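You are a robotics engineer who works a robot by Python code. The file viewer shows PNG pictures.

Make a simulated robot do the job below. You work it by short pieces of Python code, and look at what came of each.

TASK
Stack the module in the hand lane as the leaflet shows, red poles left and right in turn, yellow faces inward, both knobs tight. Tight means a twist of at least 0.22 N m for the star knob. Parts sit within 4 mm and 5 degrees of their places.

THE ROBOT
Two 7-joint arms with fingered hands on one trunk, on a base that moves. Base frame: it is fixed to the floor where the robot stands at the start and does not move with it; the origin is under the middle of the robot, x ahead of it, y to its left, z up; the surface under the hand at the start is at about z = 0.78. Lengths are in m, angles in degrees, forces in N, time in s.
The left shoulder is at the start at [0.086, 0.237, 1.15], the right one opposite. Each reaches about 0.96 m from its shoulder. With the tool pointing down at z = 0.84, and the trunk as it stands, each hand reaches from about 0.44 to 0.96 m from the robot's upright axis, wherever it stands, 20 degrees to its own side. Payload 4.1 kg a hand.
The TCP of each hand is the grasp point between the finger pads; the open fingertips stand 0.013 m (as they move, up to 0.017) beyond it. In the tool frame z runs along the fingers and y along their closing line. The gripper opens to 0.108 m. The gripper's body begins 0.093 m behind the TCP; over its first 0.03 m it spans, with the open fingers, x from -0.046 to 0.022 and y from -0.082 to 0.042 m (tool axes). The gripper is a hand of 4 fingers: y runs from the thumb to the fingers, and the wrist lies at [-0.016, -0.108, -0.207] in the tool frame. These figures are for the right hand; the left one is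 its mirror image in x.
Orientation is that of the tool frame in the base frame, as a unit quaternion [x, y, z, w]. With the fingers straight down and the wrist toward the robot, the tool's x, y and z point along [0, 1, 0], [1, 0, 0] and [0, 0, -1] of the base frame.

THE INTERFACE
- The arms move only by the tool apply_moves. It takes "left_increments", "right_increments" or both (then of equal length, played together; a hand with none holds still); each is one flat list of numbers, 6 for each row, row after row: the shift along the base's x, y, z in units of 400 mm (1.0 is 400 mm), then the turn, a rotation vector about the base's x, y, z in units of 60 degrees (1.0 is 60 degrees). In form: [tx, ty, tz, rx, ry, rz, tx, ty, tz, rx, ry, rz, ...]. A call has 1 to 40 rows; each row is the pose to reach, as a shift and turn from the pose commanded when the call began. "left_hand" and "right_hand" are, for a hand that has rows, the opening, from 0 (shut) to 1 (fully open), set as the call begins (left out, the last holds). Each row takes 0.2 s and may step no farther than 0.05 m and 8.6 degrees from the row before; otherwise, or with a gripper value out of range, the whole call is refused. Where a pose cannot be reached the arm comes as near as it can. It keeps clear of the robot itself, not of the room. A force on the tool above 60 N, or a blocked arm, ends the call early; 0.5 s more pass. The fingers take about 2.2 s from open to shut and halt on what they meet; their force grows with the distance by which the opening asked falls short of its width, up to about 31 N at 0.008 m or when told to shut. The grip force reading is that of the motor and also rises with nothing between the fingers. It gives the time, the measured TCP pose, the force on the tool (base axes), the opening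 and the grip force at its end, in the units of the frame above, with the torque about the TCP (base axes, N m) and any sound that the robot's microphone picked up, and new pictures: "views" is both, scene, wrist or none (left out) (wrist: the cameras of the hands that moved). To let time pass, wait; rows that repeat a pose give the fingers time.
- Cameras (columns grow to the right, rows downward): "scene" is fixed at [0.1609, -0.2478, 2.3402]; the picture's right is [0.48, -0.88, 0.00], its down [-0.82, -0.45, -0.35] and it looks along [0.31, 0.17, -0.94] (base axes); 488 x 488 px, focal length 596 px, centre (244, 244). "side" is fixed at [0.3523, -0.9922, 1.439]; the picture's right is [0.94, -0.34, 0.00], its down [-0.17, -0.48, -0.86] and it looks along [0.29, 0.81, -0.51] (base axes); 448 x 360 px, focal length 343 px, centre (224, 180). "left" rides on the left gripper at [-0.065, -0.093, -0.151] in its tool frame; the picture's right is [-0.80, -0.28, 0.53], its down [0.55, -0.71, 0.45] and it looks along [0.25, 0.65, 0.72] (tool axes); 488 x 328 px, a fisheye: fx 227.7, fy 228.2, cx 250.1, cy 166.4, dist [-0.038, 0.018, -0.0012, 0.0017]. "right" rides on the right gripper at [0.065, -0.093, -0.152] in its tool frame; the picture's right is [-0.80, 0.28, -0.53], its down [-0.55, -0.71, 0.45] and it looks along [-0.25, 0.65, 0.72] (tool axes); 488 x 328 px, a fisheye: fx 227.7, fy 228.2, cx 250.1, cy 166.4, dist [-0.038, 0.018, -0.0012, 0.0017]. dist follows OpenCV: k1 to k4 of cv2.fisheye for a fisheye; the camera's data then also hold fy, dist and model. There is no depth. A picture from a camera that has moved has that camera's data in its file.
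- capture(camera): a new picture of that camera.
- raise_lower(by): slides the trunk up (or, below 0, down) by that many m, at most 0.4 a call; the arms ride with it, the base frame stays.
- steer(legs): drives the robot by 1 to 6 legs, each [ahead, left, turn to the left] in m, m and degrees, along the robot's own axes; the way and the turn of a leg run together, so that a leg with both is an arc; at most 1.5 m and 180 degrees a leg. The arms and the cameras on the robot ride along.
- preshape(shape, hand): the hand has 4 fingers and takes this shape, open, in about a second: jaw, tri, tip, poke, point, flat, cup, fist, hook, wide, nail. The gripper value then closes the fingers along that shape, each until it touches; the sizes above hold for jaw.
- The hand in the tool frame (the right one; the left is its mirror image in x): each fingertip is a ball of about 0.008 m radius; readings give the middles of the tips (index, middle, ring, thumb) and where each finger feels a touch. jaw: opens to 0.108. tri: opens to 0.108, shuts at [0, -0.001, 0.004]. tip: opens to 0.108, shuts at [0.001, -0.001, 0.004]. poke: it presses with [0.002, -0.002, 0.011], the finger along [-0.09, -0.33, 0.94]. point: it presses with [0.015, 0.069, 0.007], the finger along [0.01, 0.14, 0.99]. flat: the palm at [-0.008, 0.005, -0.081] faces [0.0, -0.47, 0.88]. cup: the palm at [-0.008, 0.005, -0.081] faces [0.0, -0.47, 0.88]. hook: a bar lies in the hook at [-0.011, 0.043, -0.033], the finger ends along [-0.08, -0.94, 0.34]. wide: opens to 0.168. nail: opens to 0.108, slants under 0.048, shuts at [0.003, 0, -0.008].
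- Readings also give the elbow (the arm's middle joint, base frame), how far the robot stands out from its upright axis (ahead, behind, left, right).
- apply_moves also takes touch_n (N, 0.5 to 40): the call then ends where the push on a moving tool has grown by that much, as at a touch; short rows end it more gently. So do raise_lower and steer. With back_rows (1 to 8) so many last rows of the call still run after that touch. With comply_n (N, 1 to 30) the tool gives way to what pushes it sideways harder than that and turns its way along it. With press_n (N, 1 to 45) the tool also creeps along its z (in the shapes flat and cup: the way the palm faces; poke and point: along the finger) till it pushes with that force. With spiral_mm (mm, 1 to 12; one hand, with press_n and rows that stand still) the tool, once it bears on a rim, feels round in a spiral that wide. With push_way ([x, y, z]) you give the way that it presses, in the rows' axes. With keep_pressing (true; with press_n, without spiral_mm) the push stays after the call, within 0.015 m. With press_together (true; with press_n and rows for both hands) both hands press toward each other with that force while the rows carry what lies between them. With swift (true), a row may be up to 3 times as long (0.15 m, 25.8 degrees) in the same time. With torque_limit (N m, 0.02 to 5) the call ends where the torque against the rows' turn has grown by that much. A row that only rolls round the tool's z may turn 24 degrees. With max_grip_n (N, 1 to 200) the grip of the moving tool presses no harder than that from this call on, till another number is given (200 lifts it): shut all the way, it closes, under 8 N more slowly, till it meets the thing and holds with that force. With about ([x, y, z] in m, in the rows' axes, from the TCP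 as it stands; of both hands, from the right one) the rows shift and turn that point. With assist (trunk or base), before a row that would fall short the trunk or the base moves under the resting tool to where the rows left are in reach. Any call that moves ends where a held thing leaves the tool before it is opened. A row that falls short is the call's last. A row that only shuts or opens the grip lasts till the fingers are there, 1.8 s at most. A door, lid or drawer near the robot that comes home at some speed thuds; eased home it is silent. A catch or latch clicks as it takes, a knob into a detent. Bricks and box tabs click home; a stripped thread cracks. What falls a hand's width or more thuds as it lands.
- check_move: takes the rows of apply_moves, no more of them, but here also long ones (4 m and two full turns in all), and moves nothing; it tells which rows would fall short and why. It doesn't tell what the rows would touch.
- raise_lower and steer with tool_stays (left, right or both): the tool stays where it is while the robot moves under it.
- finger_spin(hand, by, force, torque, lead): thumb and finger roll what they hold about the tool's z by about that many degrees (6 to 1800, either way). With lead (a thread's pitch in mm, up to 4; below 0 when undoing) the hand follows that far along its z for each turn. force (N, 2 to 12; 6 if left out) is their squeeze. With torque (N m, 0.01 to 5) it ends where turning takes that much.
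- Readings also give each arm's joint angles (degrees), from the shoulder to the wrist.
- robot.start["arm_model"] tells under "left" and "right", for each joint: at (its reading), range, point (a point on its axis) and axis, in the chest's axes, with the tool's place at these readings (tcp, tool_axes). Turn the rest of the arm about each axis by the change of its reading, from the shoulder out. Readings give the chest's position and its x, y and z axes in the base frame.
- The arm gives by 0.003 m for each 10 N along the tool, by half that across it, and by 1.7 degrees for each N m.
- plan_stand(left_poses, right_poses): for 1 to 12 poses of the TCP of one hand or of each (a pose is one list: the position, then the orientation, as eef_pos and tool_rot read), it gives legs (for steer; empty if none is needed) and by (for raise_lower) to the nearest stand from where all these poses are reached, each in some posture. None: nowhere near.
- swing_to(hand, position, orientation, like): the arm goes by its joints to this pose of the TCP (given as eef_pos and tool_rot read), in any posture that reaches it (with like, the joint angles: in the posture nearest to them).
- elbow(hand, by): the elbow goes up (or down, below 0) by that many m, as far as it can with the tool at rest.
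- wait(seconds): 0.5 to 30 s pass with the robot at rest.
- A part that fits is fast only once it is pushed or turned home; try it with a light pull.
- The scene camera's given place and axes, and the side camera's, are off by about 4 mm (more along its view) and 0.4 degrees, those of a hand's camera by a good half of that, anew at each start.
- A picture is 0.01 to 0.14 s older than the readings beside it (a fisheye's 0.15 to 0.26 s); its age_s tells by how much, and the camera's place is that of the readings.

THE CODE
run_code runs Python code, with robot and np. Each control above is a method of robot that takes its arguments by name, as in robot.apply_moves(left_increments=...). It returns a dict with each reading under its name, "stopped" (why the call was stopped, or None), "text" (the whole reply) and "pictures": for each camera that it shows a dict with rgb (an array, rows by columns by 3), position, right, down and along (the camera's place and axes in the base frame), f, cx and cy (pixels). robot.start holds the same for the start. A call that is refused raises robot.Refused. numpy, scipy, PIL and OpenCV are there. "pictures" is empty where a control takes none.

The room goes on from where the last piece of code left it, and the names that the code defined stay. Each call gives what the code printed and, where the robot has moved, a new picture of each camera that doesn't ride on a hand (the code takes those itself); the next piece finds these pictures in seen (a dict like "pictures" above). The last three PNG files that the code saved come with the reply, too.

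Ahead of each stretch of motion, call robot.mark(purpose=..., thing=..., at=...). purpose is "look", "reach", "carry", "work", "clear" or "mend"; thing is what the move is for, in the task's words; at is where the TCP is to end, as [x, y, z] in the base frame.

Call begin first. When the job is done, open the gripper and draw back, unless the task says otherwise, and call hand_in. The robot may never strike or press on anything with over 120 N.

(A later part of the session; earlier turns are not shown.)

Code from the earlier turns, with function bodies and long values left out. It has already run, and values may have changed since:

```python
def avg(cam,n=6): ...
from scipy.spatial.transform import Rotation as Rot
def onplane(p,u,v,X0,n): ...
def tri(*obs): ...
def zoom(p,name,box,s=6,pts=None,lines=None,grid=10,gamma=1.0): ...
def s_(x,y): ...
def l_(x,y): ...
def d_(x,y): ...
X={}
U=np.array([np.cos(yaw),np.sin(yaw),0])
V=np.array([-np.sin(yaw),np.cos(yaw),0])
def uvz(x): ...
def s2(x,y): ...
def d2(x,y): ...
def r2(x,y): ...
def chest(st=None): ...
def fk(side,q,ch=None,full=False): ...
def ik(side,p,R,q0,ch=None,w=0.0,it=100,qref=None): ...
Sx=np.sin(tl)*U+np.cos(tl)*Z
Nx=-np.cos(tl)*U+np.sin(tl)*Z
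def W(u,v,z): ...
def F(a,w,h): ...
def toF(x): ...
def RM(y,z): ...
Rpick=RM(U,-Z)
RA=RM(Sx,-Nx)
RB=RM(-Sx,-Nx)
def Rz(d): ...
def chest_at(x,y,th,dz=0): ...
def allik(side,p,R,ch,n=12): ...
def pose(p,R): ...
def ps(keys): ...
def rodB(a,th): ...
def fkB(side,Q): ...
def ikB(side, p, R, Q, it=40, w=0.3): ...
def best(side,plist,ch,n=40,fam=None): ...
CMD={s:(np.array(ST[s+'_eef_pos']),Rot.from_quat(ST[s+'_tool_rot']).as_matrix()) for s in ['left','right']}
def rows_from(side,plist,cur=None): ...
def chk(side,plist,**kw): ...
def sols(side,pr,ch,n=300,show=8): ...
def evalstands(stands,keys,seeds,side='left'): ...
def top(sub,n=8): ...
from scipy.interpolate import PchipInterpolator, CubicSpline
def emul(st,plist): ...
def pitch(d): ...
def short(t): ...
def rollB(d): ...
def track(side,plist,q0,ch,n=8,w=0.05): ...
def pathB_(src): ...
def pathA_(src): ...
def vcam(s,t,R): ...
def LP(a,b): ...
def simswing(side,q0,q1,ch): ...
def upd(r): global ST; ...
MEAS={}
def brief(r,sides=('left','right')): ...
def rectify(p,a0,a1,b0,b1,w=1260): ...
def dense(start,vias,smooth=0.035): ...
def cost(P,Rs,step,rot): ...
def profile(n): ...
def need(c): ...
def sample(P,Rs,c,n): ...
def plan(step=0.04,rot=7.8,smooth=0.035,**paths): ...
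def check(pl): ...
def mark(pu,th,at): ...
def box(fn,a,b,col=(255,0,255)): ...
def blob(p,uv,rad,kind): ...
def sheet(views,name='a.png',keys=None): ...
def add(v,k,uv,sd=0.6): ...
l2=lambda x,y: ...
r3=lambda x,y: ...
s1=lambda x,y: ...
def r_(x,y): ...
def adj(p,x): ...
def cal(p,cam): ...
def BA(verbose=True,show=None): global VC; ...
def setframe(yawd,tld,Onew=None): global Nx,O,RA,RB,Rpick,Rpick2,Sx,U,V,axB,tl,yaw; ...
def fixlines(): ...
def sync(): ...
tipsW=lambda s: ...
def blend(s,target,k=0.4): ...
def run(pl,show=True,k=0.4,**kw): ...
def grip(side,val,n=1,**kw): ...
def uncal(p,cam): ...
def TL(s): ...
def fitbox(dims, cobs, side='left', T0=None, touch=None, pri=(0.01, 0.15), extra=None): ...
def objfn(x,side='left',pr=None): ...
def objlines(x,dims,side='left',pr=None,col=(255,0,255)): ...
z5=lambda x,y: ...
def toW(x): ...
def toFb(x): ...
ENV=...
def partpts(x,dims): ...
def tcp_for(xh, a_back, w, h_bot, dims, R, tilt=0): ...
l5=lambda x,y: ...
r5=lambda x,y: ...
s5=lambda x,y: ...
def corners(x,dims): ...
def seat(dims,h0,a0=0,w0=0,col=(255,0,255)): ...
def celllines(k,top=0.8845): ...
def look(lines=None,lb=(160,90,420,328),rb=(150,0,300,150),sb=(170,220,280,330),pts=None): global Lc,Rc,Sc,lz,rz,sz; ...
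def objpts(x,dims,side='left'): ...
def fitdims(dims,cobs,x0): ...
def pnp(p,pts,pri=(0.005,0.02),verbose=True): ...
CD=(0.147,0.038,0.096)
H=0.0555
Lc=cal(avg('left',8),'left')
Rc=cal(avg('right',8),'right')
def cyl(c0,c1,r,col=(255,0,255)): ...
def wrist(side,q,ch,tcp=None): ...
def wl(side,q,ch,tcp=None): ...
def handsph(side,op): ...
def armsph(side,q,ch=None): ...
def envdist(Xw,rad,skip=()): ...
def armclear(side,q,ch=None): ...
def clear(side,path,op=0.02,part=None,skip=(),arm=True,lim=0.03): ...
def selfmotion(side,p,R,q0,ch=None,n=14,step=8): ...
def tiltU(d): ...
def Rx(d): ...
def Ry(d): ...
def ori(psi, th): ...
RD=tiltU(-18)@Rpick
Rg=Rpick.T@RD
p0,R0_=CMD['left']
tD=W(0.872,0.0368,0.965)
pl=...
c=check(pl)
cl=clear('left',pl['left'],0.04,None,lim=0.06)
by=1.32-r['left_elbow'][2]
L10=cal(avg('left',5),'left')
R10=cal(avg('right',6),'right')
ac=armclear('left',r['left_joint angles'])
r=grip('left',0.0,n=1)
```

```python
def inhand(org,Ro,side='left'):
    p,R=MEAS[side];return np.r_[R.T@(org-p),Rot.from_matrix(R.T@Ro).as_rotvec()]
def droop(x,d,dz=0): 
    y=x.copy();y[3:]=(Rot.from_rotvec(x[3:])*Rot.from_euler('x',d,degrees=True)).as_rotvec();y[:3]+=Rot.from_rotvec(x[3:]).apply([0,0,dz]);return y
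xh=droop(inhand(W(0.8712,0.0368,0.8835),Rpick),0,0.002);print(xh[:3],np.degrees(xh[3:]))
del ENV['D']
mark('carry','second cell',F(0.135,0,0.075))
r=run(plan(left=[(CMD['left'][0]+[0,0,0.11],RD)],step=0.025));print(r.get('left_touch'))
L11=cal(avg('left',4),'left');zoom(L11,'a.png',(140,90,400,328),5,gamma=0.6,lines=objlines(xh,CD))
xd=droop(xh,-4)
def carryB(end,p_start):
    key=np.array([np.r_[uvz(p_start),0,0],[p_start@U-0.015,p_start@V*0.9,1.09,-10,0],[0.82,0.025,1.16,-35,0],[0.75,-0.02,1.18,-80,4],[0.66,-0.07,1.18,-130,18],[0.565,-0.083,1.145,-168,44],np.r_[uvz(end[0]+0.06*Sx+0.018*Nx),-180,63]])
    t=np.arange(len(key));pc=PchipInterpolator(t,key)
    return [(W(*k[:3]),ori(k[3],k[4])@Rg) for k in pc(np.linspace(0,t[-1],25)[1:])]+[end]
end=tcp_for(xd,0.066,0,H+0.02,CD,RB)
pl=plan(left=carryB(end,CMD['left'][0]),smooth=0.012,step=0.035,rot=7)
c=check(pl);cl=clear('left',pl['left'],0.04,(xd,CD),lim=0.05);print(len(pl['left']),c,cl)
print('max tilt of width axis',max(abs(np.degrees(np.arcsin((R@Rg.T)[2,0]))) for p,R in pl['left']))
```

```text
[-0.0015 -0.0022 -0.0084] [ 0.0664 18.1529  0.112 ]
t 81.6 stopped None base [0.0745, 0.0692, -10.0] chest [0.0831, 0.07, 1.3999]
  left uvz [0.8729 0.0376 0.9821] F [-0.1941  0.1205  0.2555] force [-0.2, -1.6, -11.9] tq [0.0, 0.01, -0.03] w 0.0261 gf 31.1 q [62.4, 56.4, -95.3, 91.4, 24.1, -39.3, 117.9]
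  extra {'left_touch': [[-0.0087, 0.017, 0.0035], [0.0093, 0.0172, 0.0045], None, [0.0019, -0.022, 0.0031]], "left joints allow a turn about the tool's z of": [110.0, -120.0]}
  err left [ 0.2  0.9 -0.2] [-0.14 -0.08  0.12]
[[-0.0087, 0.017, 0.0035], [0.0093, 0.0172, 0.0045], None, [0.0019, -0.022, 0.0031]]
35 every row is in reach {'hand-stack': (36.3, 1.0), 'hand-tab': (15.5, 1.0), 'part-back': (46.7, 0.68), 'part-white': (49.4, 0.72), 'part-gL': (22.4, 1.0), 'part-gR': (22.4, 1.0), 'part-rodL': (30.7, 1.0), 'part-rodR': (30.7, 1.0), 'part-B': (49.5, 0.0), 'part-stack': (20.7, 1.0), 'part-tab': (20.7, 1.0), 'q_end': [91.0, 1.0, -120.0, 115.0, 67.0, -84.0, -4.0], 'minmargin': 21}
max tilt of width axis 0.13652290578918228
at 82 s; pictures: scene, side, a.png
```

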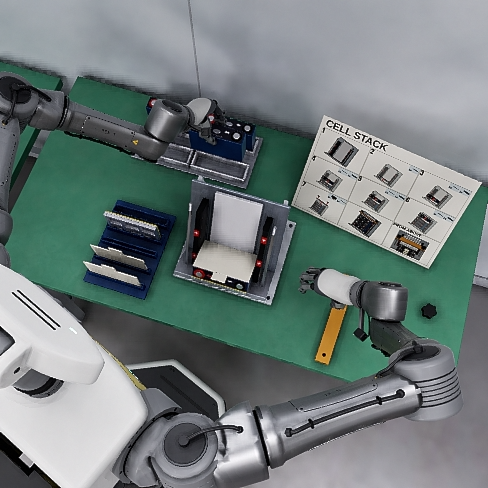

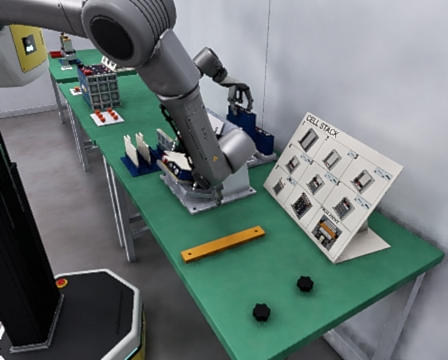

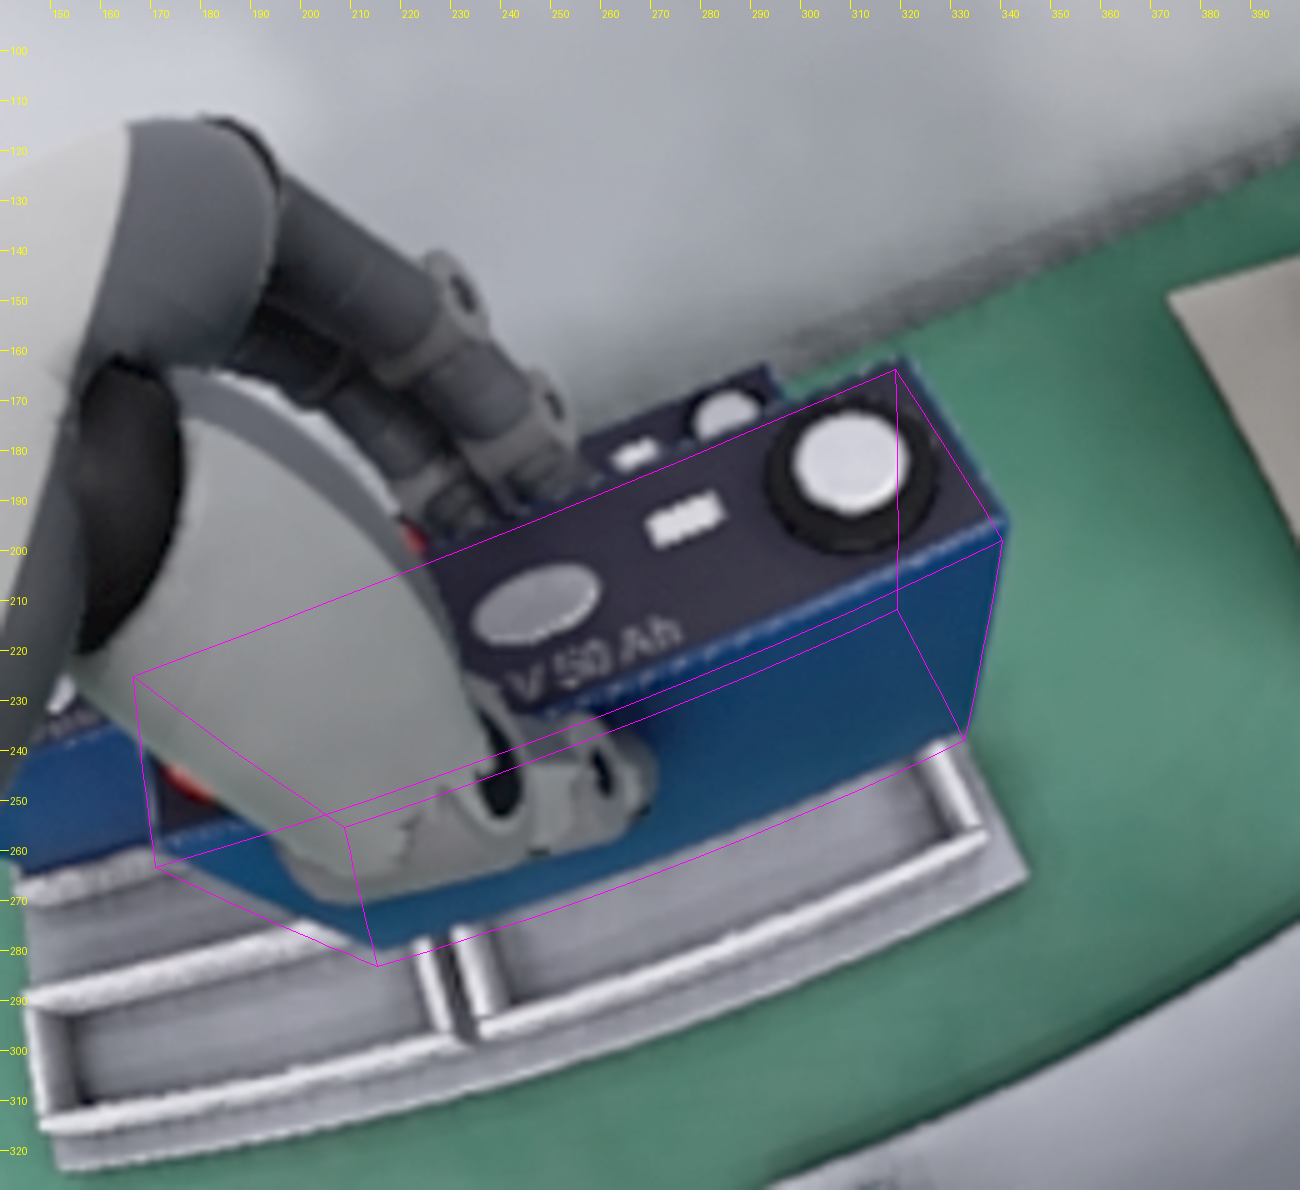

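```python
def rows_from(side,plist,cur=None):
    p0,R0_=cur or CMD[side];out=[];prev=np.zeros(3)
    for p,R in plist:
        rv=Rot.from_matrix(R@R0_.T).as_rotvec();n=np.linalg.norm(rv)
        if n>2:
            alt=rv*(1-2*np.pi/n)
            if np.linalg.norm(alt-prev)<np.linalg.norm(rv-prev): rv=alt
        prev=rv;out+=list((np.asarray(p)-p0)/0.4)+list(np.degrees(rv)/60)
    return [float(x) for x in out]
print(np.linalg.norm(np.array(rows_from('left',pl['left'])).reshape(-1,6)[:,3:],axis=1)[-8:]*60)
c=check(pl);assert c.startswith('every')
r=run(pl);print(r['left_fingertips'],r.get('left_touch'),r['left_elbow'])
look(pts=objpts(xd,CD),lb=(130,90,400,328),rb=(170,0,320,150))
```

```text
[166.9929 171.4977 175.5464 178.5036 179.7979 179.9997 179.9241 179.8884]
t 89.1 stopped None base [0.0745, 0.0692, -10.0] chest [0.0814, 0.0658, 1.3955]
  left uvz [ 0.4888 -0.0819  0.9792] F [0.1536 0.001  0.0924] force [-0.2, 0.2, -10.4] tq [-0.09, 0.41, -0.02] w 0.0261 gf 30.9 q [92.5, 2.0, -120.0, 116.7, 67.5, -83.0, -3.2]
  extra {'left_touch': [[-0.0099, 0.0177, 0.0054], [0.0095, 0.0197, 0.0054], None, [0.0025, -0.0209, 0.0028]], "left joints allow a turn about the tool's z of": [80.0, -80.0]}
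  err left [-0.3 -0.3 -0.4] [-0.17  0.64 -0.13]
[[-0.0102, 0.0216, 0.0036], [0.009, 0.0231, 0.0052], [0.0267, -0.005, -0.0708], [0.0022, -0.0263, 0.0026]] [[-0.0099, 0.0177, 0.0054], [0.0095, 0.0197, 0.0054], None, [0.0025, -0.0209, 0.0028]] [0.5428, 0.1042, 1.3799]
at 89 s; pictures: scene, side, a.png, b.png, c.png
```

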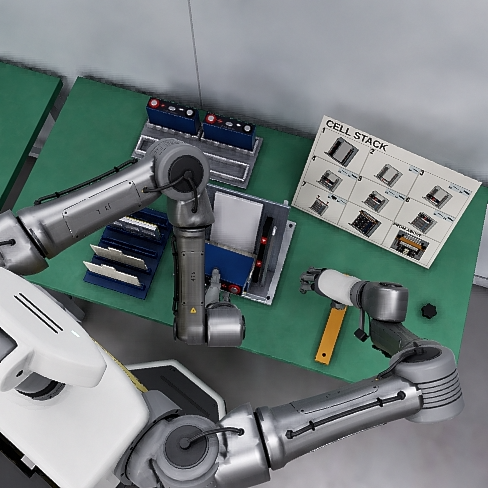

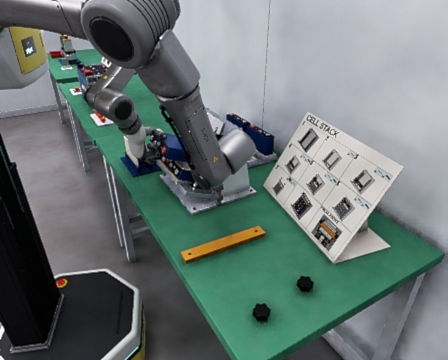

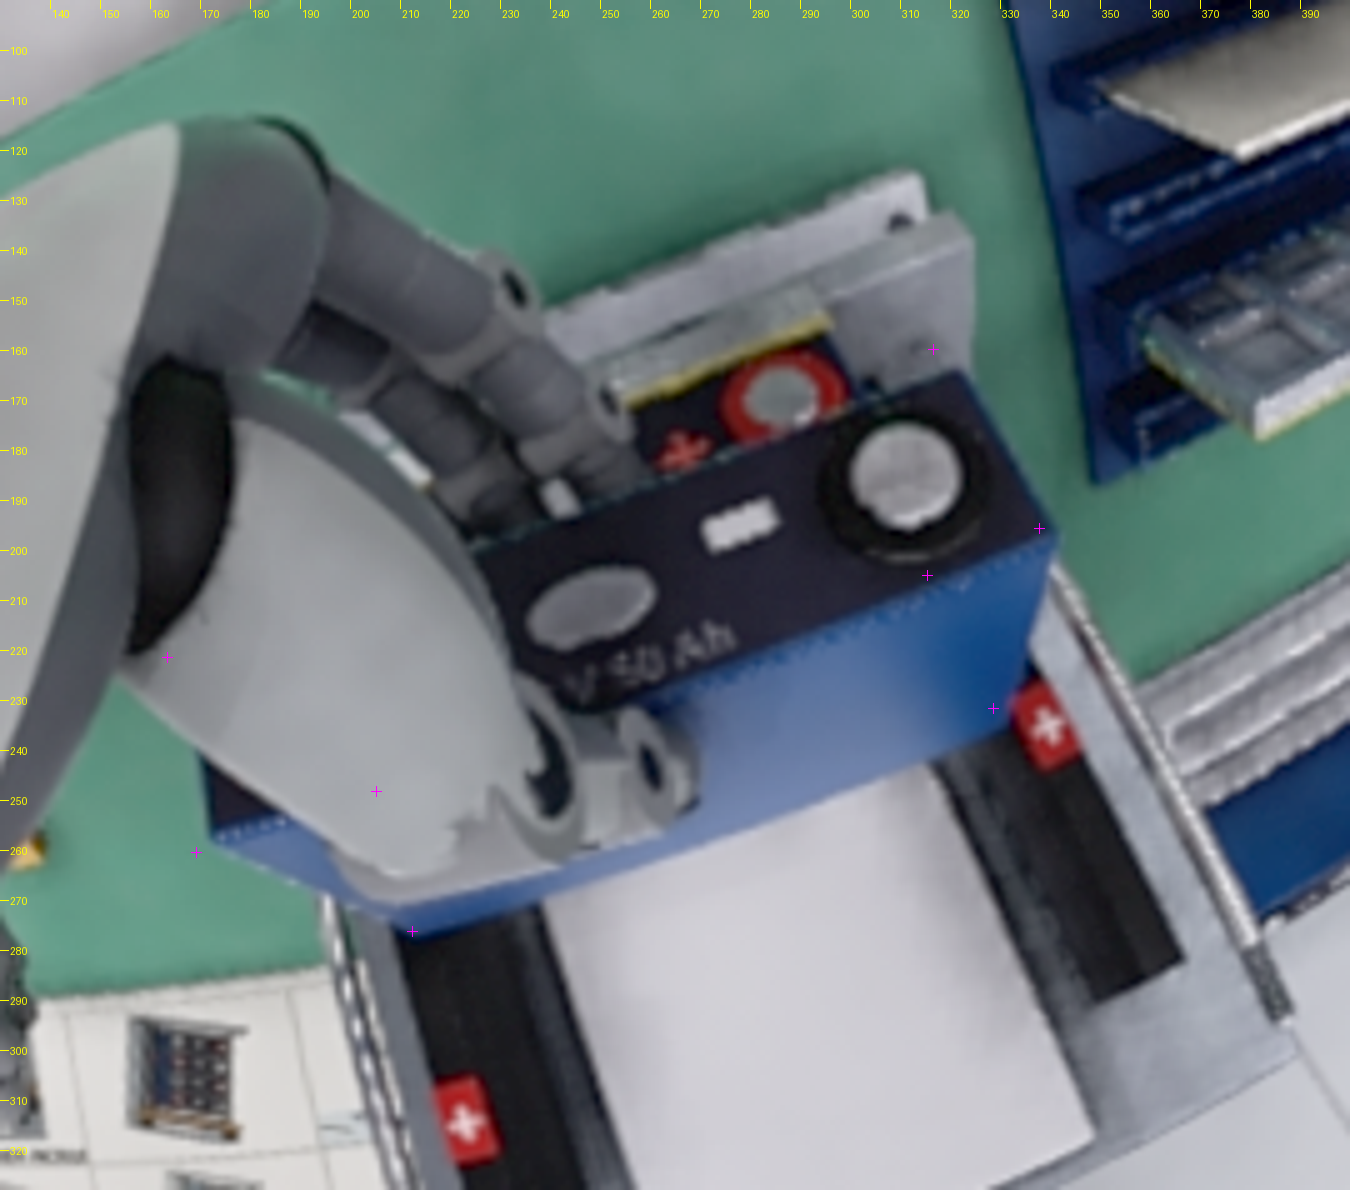

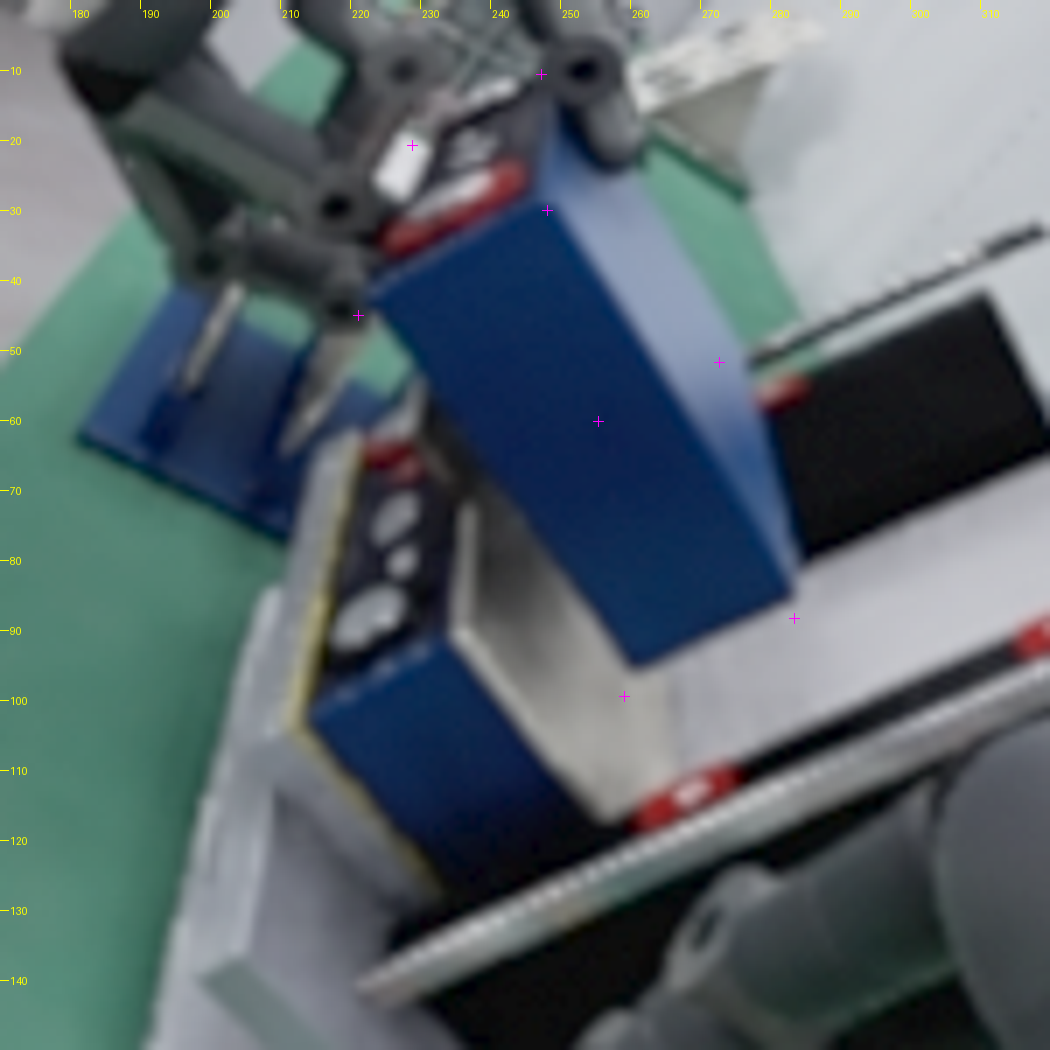

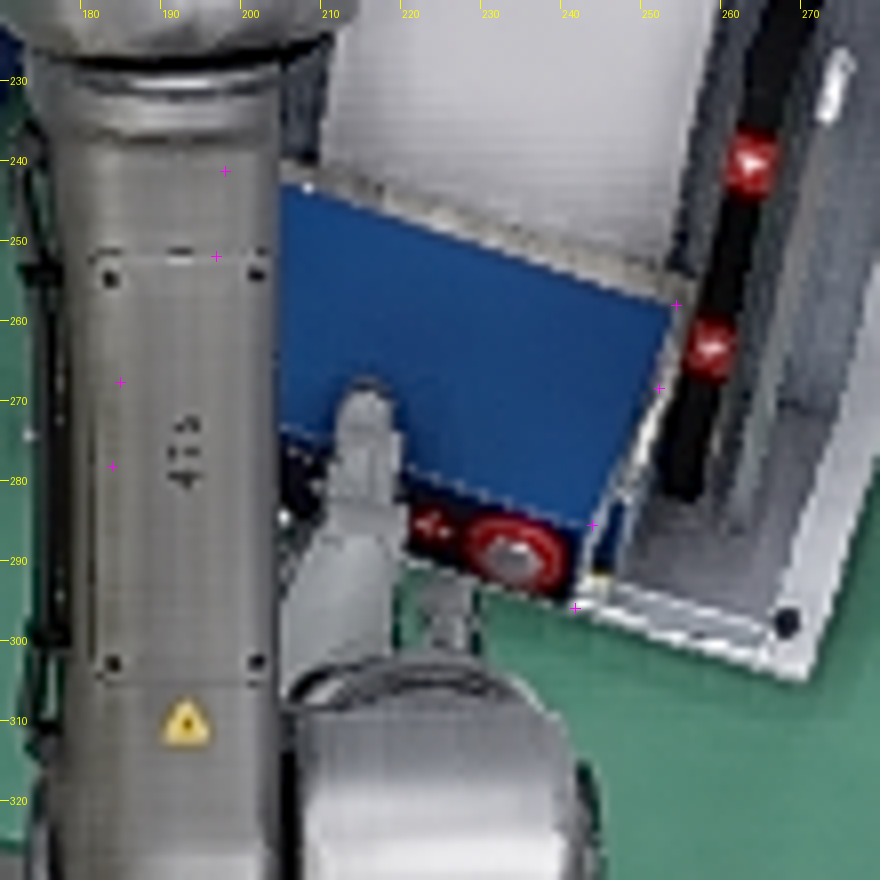

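```python
Lp=pnp(Lc,[(X['dotL3'],lz(1048,724)),(X['dotR4'],lz(467,1123)),(X['rodLtop'],lz(1283,1015)),(X['floorFL'],lz(975,238)),(X['whiteTL'],lz(1096,1137))],pri=(0.004,0.006))
co=[(Lp,(-1,1,0),*lz(962,368)),(Lp,(-1,-1,0),*lz(1058,537)),(Lp,(-1,-1,1),*lz(1010,726)),(Lp,(1,-1,0),*lz(212,843)),(Lp,(1,-1,1),*lz(412,938)),
(Rc,(1,-1,0),*rz(545,197)),(Rc,(1,1,0),*rz(370,297)),(Rc,(1,-1,1),*rz(797,597)),(Rc,(1,1,1),*rz(637,670)),
(Sc,(1,-1,1),*sz(672,308)),(Sc,(1,-1,0),*sz(589,527)),(Sc,(1,1,0),*sz(572,606))]
fitdims(CD,co,xd)
CD=(0.146,0.038,0.095)
xh=fitbox(CD,co,T0=xd)
def corners(x,dims):
    f=objfn(x);sy=-1 if MEAS['left'][1][:,1]@Sx>0 else 1
    for s in [(-1,sy,0),(1,sy,0),(-1,sy,1),(1,sy,1)]: print(s,(toF(f(s[0]*dims[0]/2,s[1]*dims[1]/2,s[2]*dims[2]))*1000).round(1))
corners(xh,CD);print('tips',toFb(tipsW('left'))*1000)
zoom(Lp,'a.png',(130,90,400,328),5,gamma=0.6,lines=objlines(xh,CD)+fixlines())
```

```text
cam shift (a,w,h) mm [ 0.8 -4.   0.4] rot deg [-0.15 -0.06  0.11] res [-0.5 -0.3  0.1 -0.5  0.7  1.2 -0.4  0.2  0.2 -0.5]
[-1.8 -5.2 -8.8] [-1.99 19.18  1.53] [145.4  35.8  93. ] [ 0.   0.7  0.9  0.1 -1.3 -0.8 -0.6  0.8  1.7 -0.4 -0.8  0.1 -0.7  0.9  0.4 -1.1  0.4  0.1  1.2  0.9 -0.2  0.7 -0.1 -0.3]
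in hand mm [-2.2 -4.7 -8.7] deg [-2.21 19.56  1.47] sd [0.2 0.3 0.5] [0.24 0.28 0.19] res [-0.4 -2.3  2.9  0.8 -1.4  0.5 -0.6  1.9  2.1  0.7 -0.3 -1.1 -3.2  1.4  1.9  0.7 -0.9  3.   1.9  0.  -0.4  0.6 -0.6  0.8]
(-1, 1, 0) [160.5  73.7  78.9]
(1, 1, 0) [164.4 -72.2  76.2]
(-1, 1, 1) [65.6 71.2 80.3]
(1, 1, 1) [ 69.5 -74.7  77.7]
tips [[152.0756  11.7378  70.8381]
 [144.5453  -6.0296  69.8053]
 [212.8532 -46.3043  94.1133]
 [151.9446  -0.2636 118.8498]]
at 89 s; pictures: a.png
```

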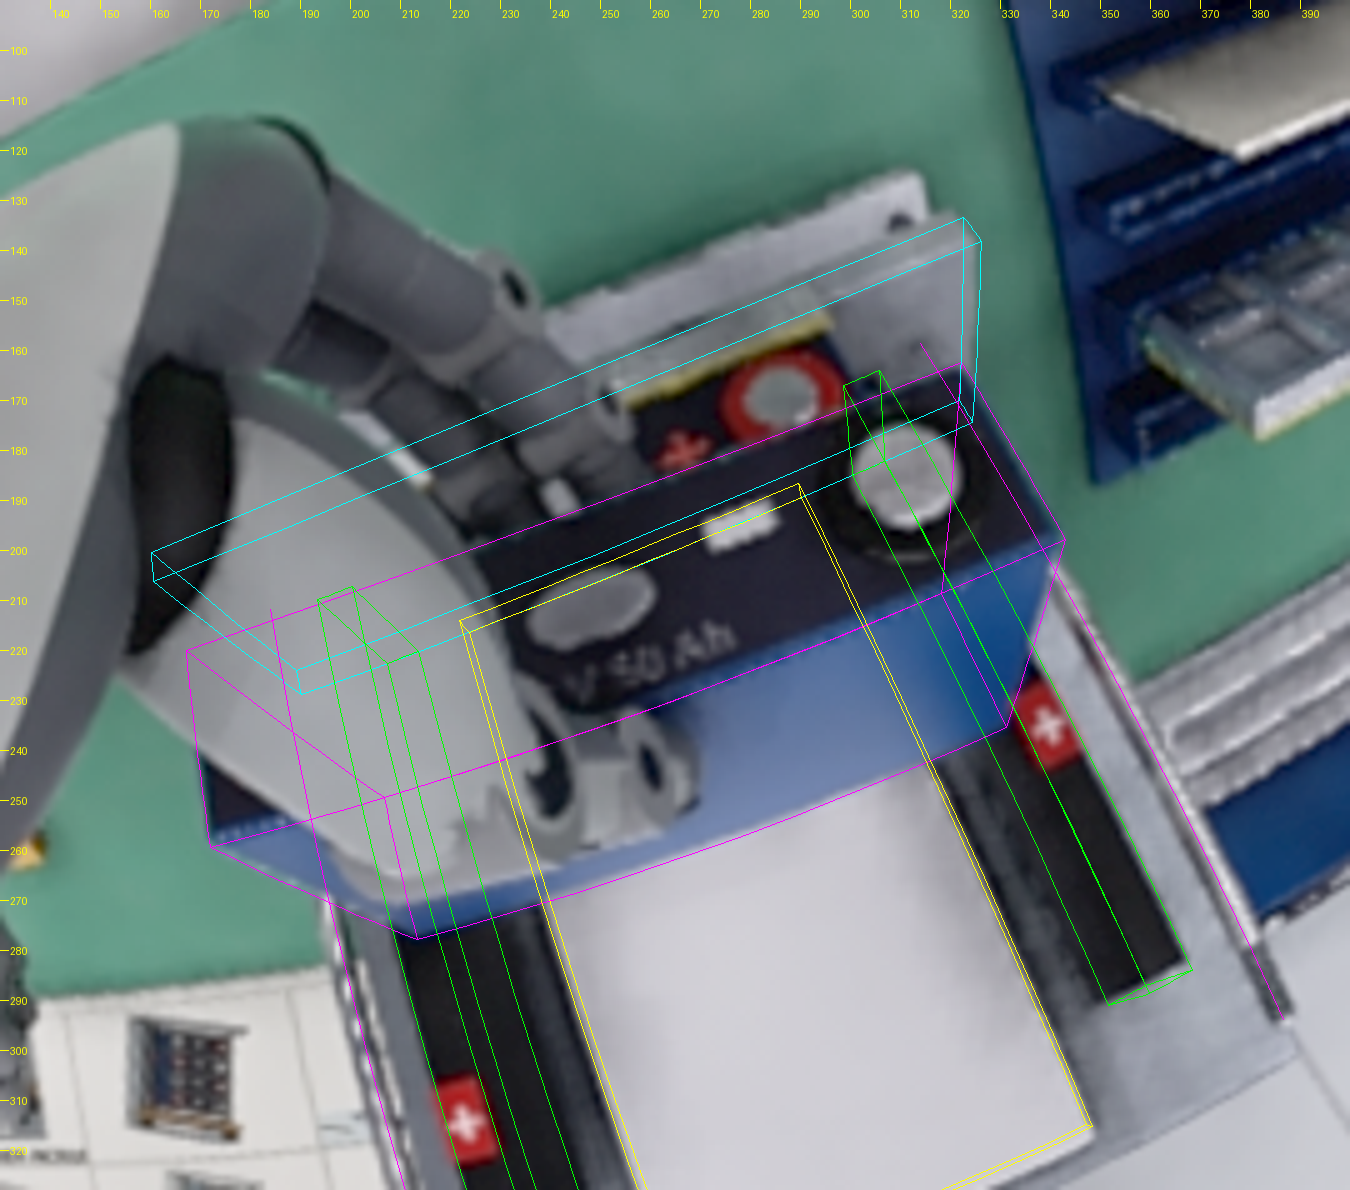

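```python
v1=tcp_for(xh,0.062,0,H+0.012,CD,RB);v2=tcp_for(xh,0.056,0,H+0.004,CD,RB);v3=tcp_for(xh,0.056,0,H-0.006,CD,RB)
pl=plan(left=[v1,v2,v3],step=0.006,rot=2.5,smooth=0.003)
c=check(pl);print(len(pl['left']),c)
assert c.startswith('every')
mark('carry','second cell',v3[0])
r=run(pl,touch_n=6);corners(xh,CD);print(r.get('left_touch'))
look(objlines(xh,CD),lb=(130,90,400,328),rb=(170,0,320,150))
```

```text
8 every row is in reach
t 91.3 stopped stopped in row 8 (left hand): the force on the tool changed by as much as was asked; the commanded pose now lies on the row's line, as far along as the tool got base [0.0745, 0.0692, -10.0] chest [0.0825, 0.0673, 1.3969]
  left uvz [ 0.4893 -0.0835  0.956 ] F [ 0.1434 -0.0007  0.0715] force [2.3, -0.2, -7.3] tq [-0.08, 0.2, -0.01] w 0.0261 gf 31.2 q [86.3, 2.6, -119.2, 112.8, 64.8, -85.6, -5.1]
  extra {'left_touch': [[-0.0099, 0.017, 0.0039], [0.0093, 0.0177, 0.0044], None, [0.0019, -0.0211, 0.0029]], "left joints allow a turn about the tool's z of": [80.0, -80.0], 'stopped in row 8 (left hand)': "the force on the tool changed by as much as was asked; the commanded pose now lies on the row's line, as far along as the tool got"}
  err left [ 1.9 -1.   7.3] [-0.04 -0.05  0.05]
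(-1, 1, 0) [152.6  71.6  56.7]
(1, 1, 0) [152.5 -74.4  56.9]
(-1, 1, 1) [57.6 71.7 56.8]
(1, 1, 1) [ 57.5 -74.3  57. ]
[[-0.0099, 0.017, 0.0039], [0.0093, 0.0177, 0.0044], None, [0.0019, -0.0211, 0.0029]]
at 91 s; pictures: scene, side, a.png, b.png, c.png
```

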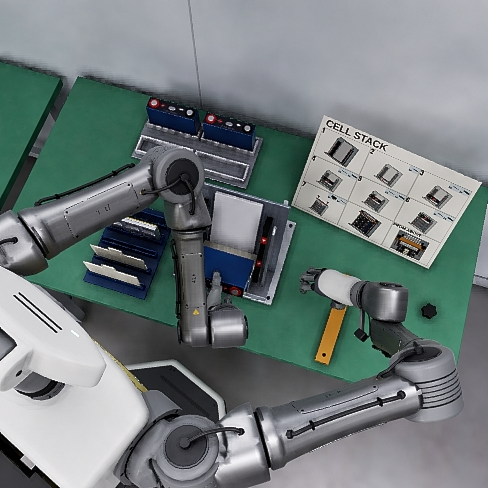

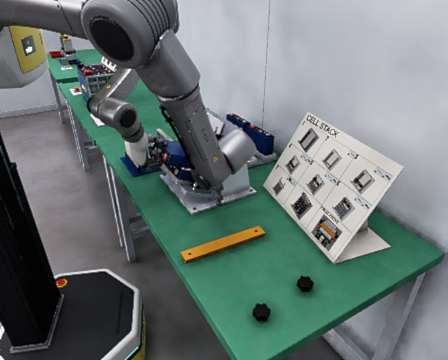

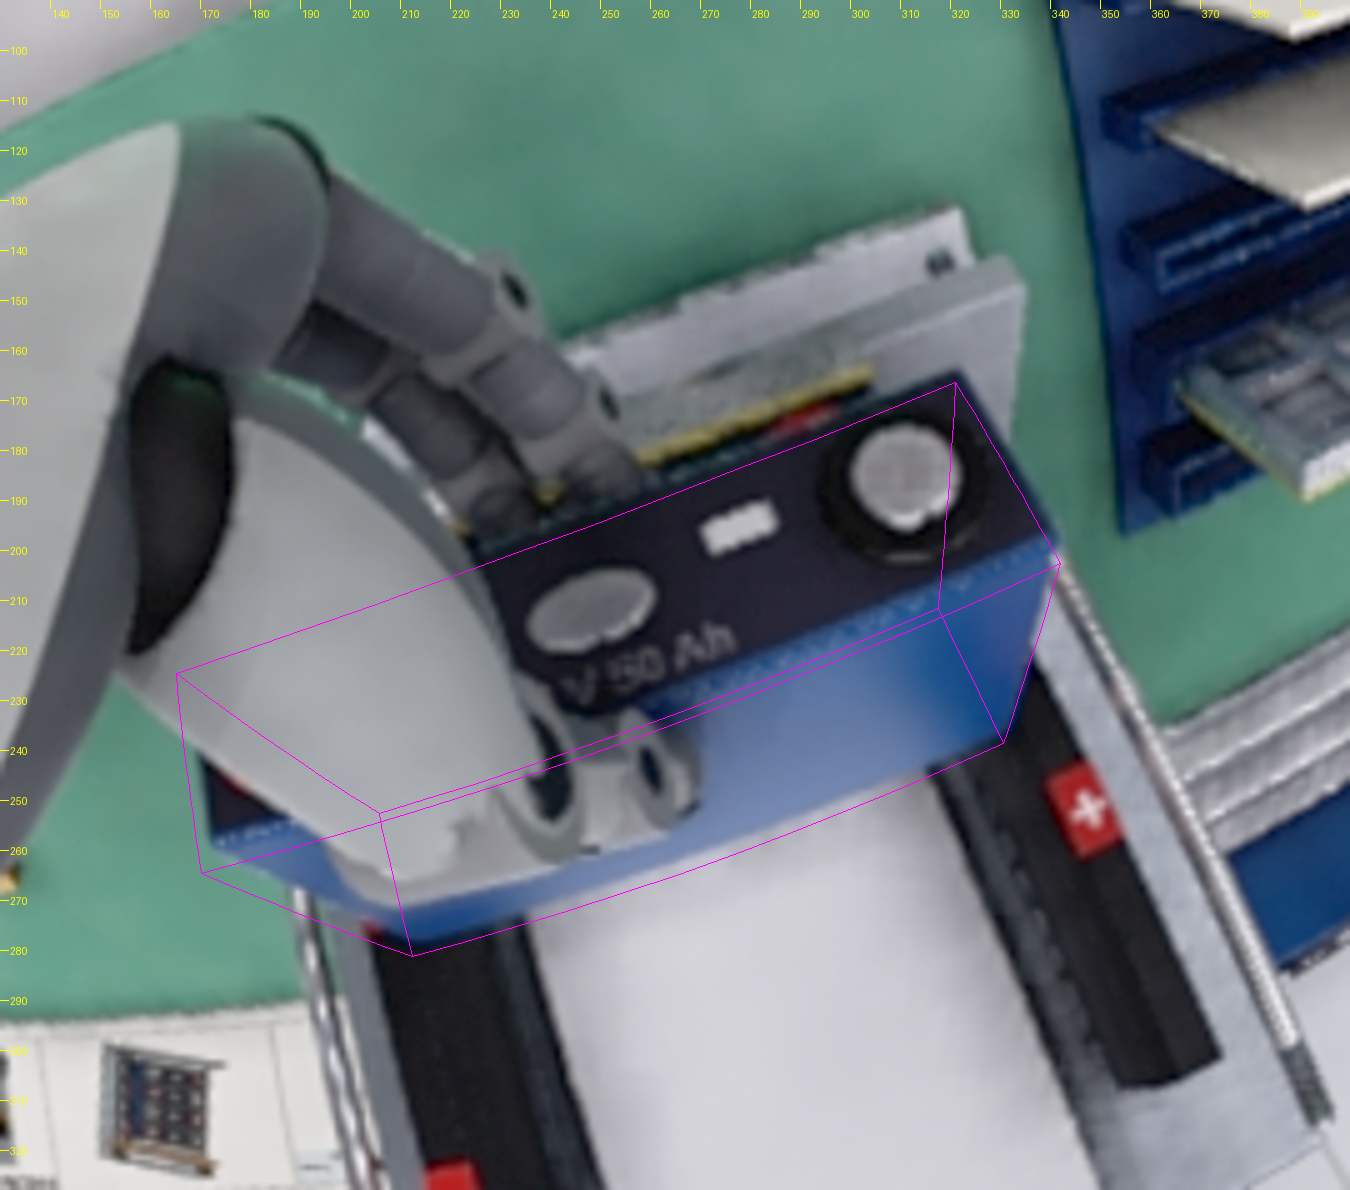

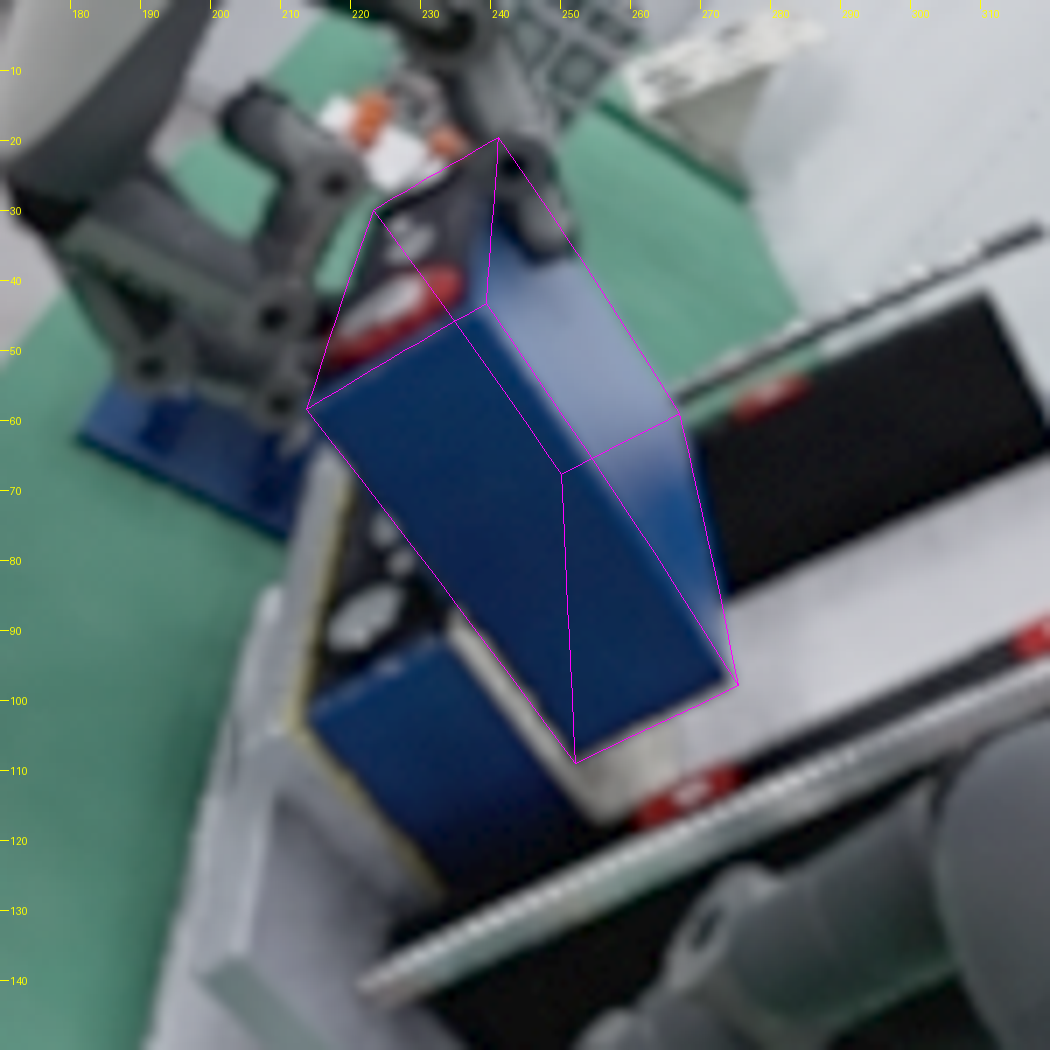

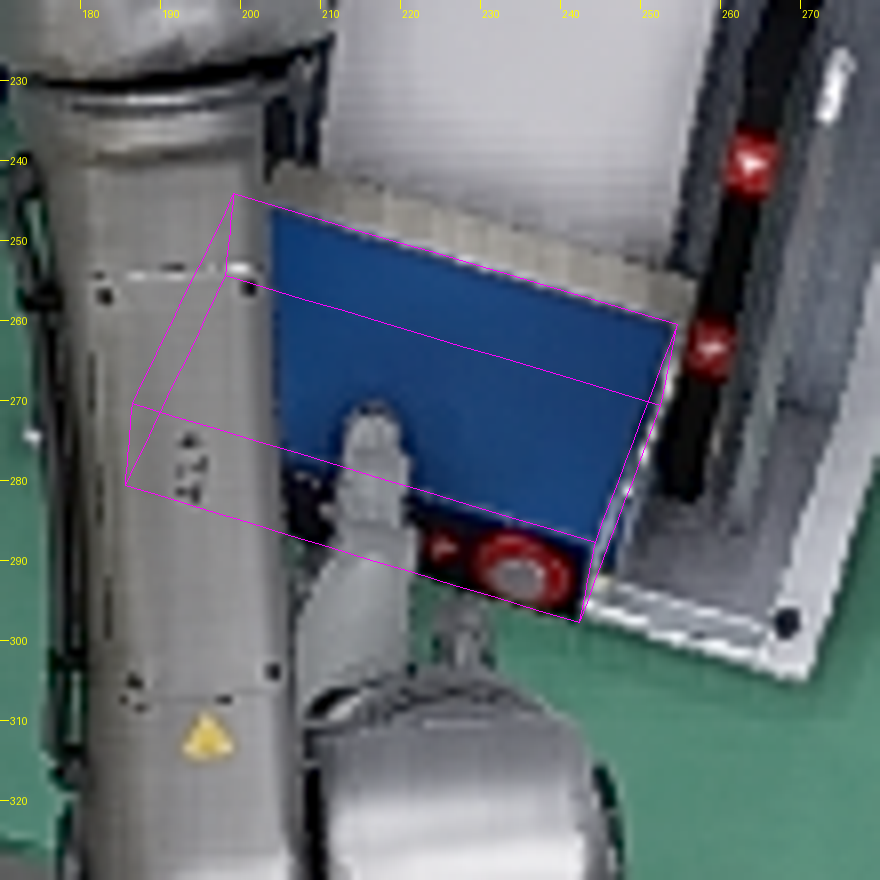

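```python
mark('clear','second cell',MEAS['left'][0])
p0,R0_=CMD['left']
r=run({'left':[(p0+0.001*Sx+0.0005*V,R0_)]+[(p0+0.002*Sx+0.0005*V,R0_)]*6},left_hand=0.42);print(r.get('left_touch'))
look(seat(CD,H),lb=(130,90,400,328),rb=(170,0,320,150))
```

```text
t 93.8 stopped None base [0.0745, 0.0692, -10.0] chest [0.08, 0.0663, 1.3981]
  left uvz [ 0.4913 -0.0813  0.9565] F [0.1419 0.0016 0.0728] force [0.8, 0.8, -1.0] tq [-0.01, 0.0, -0.04] w 0.0455 gf 0.0 q [86.4, 3.0, -119.3, 112.8, 64.7, -85.4, -5.4]
  extra {'left_mean force': [0.1, 0.05, -0.1], 'right_mean force': [-0.09, -0.08, 0.14], "left joints allow a turn about the tool's z of": [80.0, -80.0]}
  err left [ 0.8  2.  -1.3] [ 0.14  0.11 -0.07]
None
at 94 s; pictures: scene, side, a.png, b.png, c.png
```

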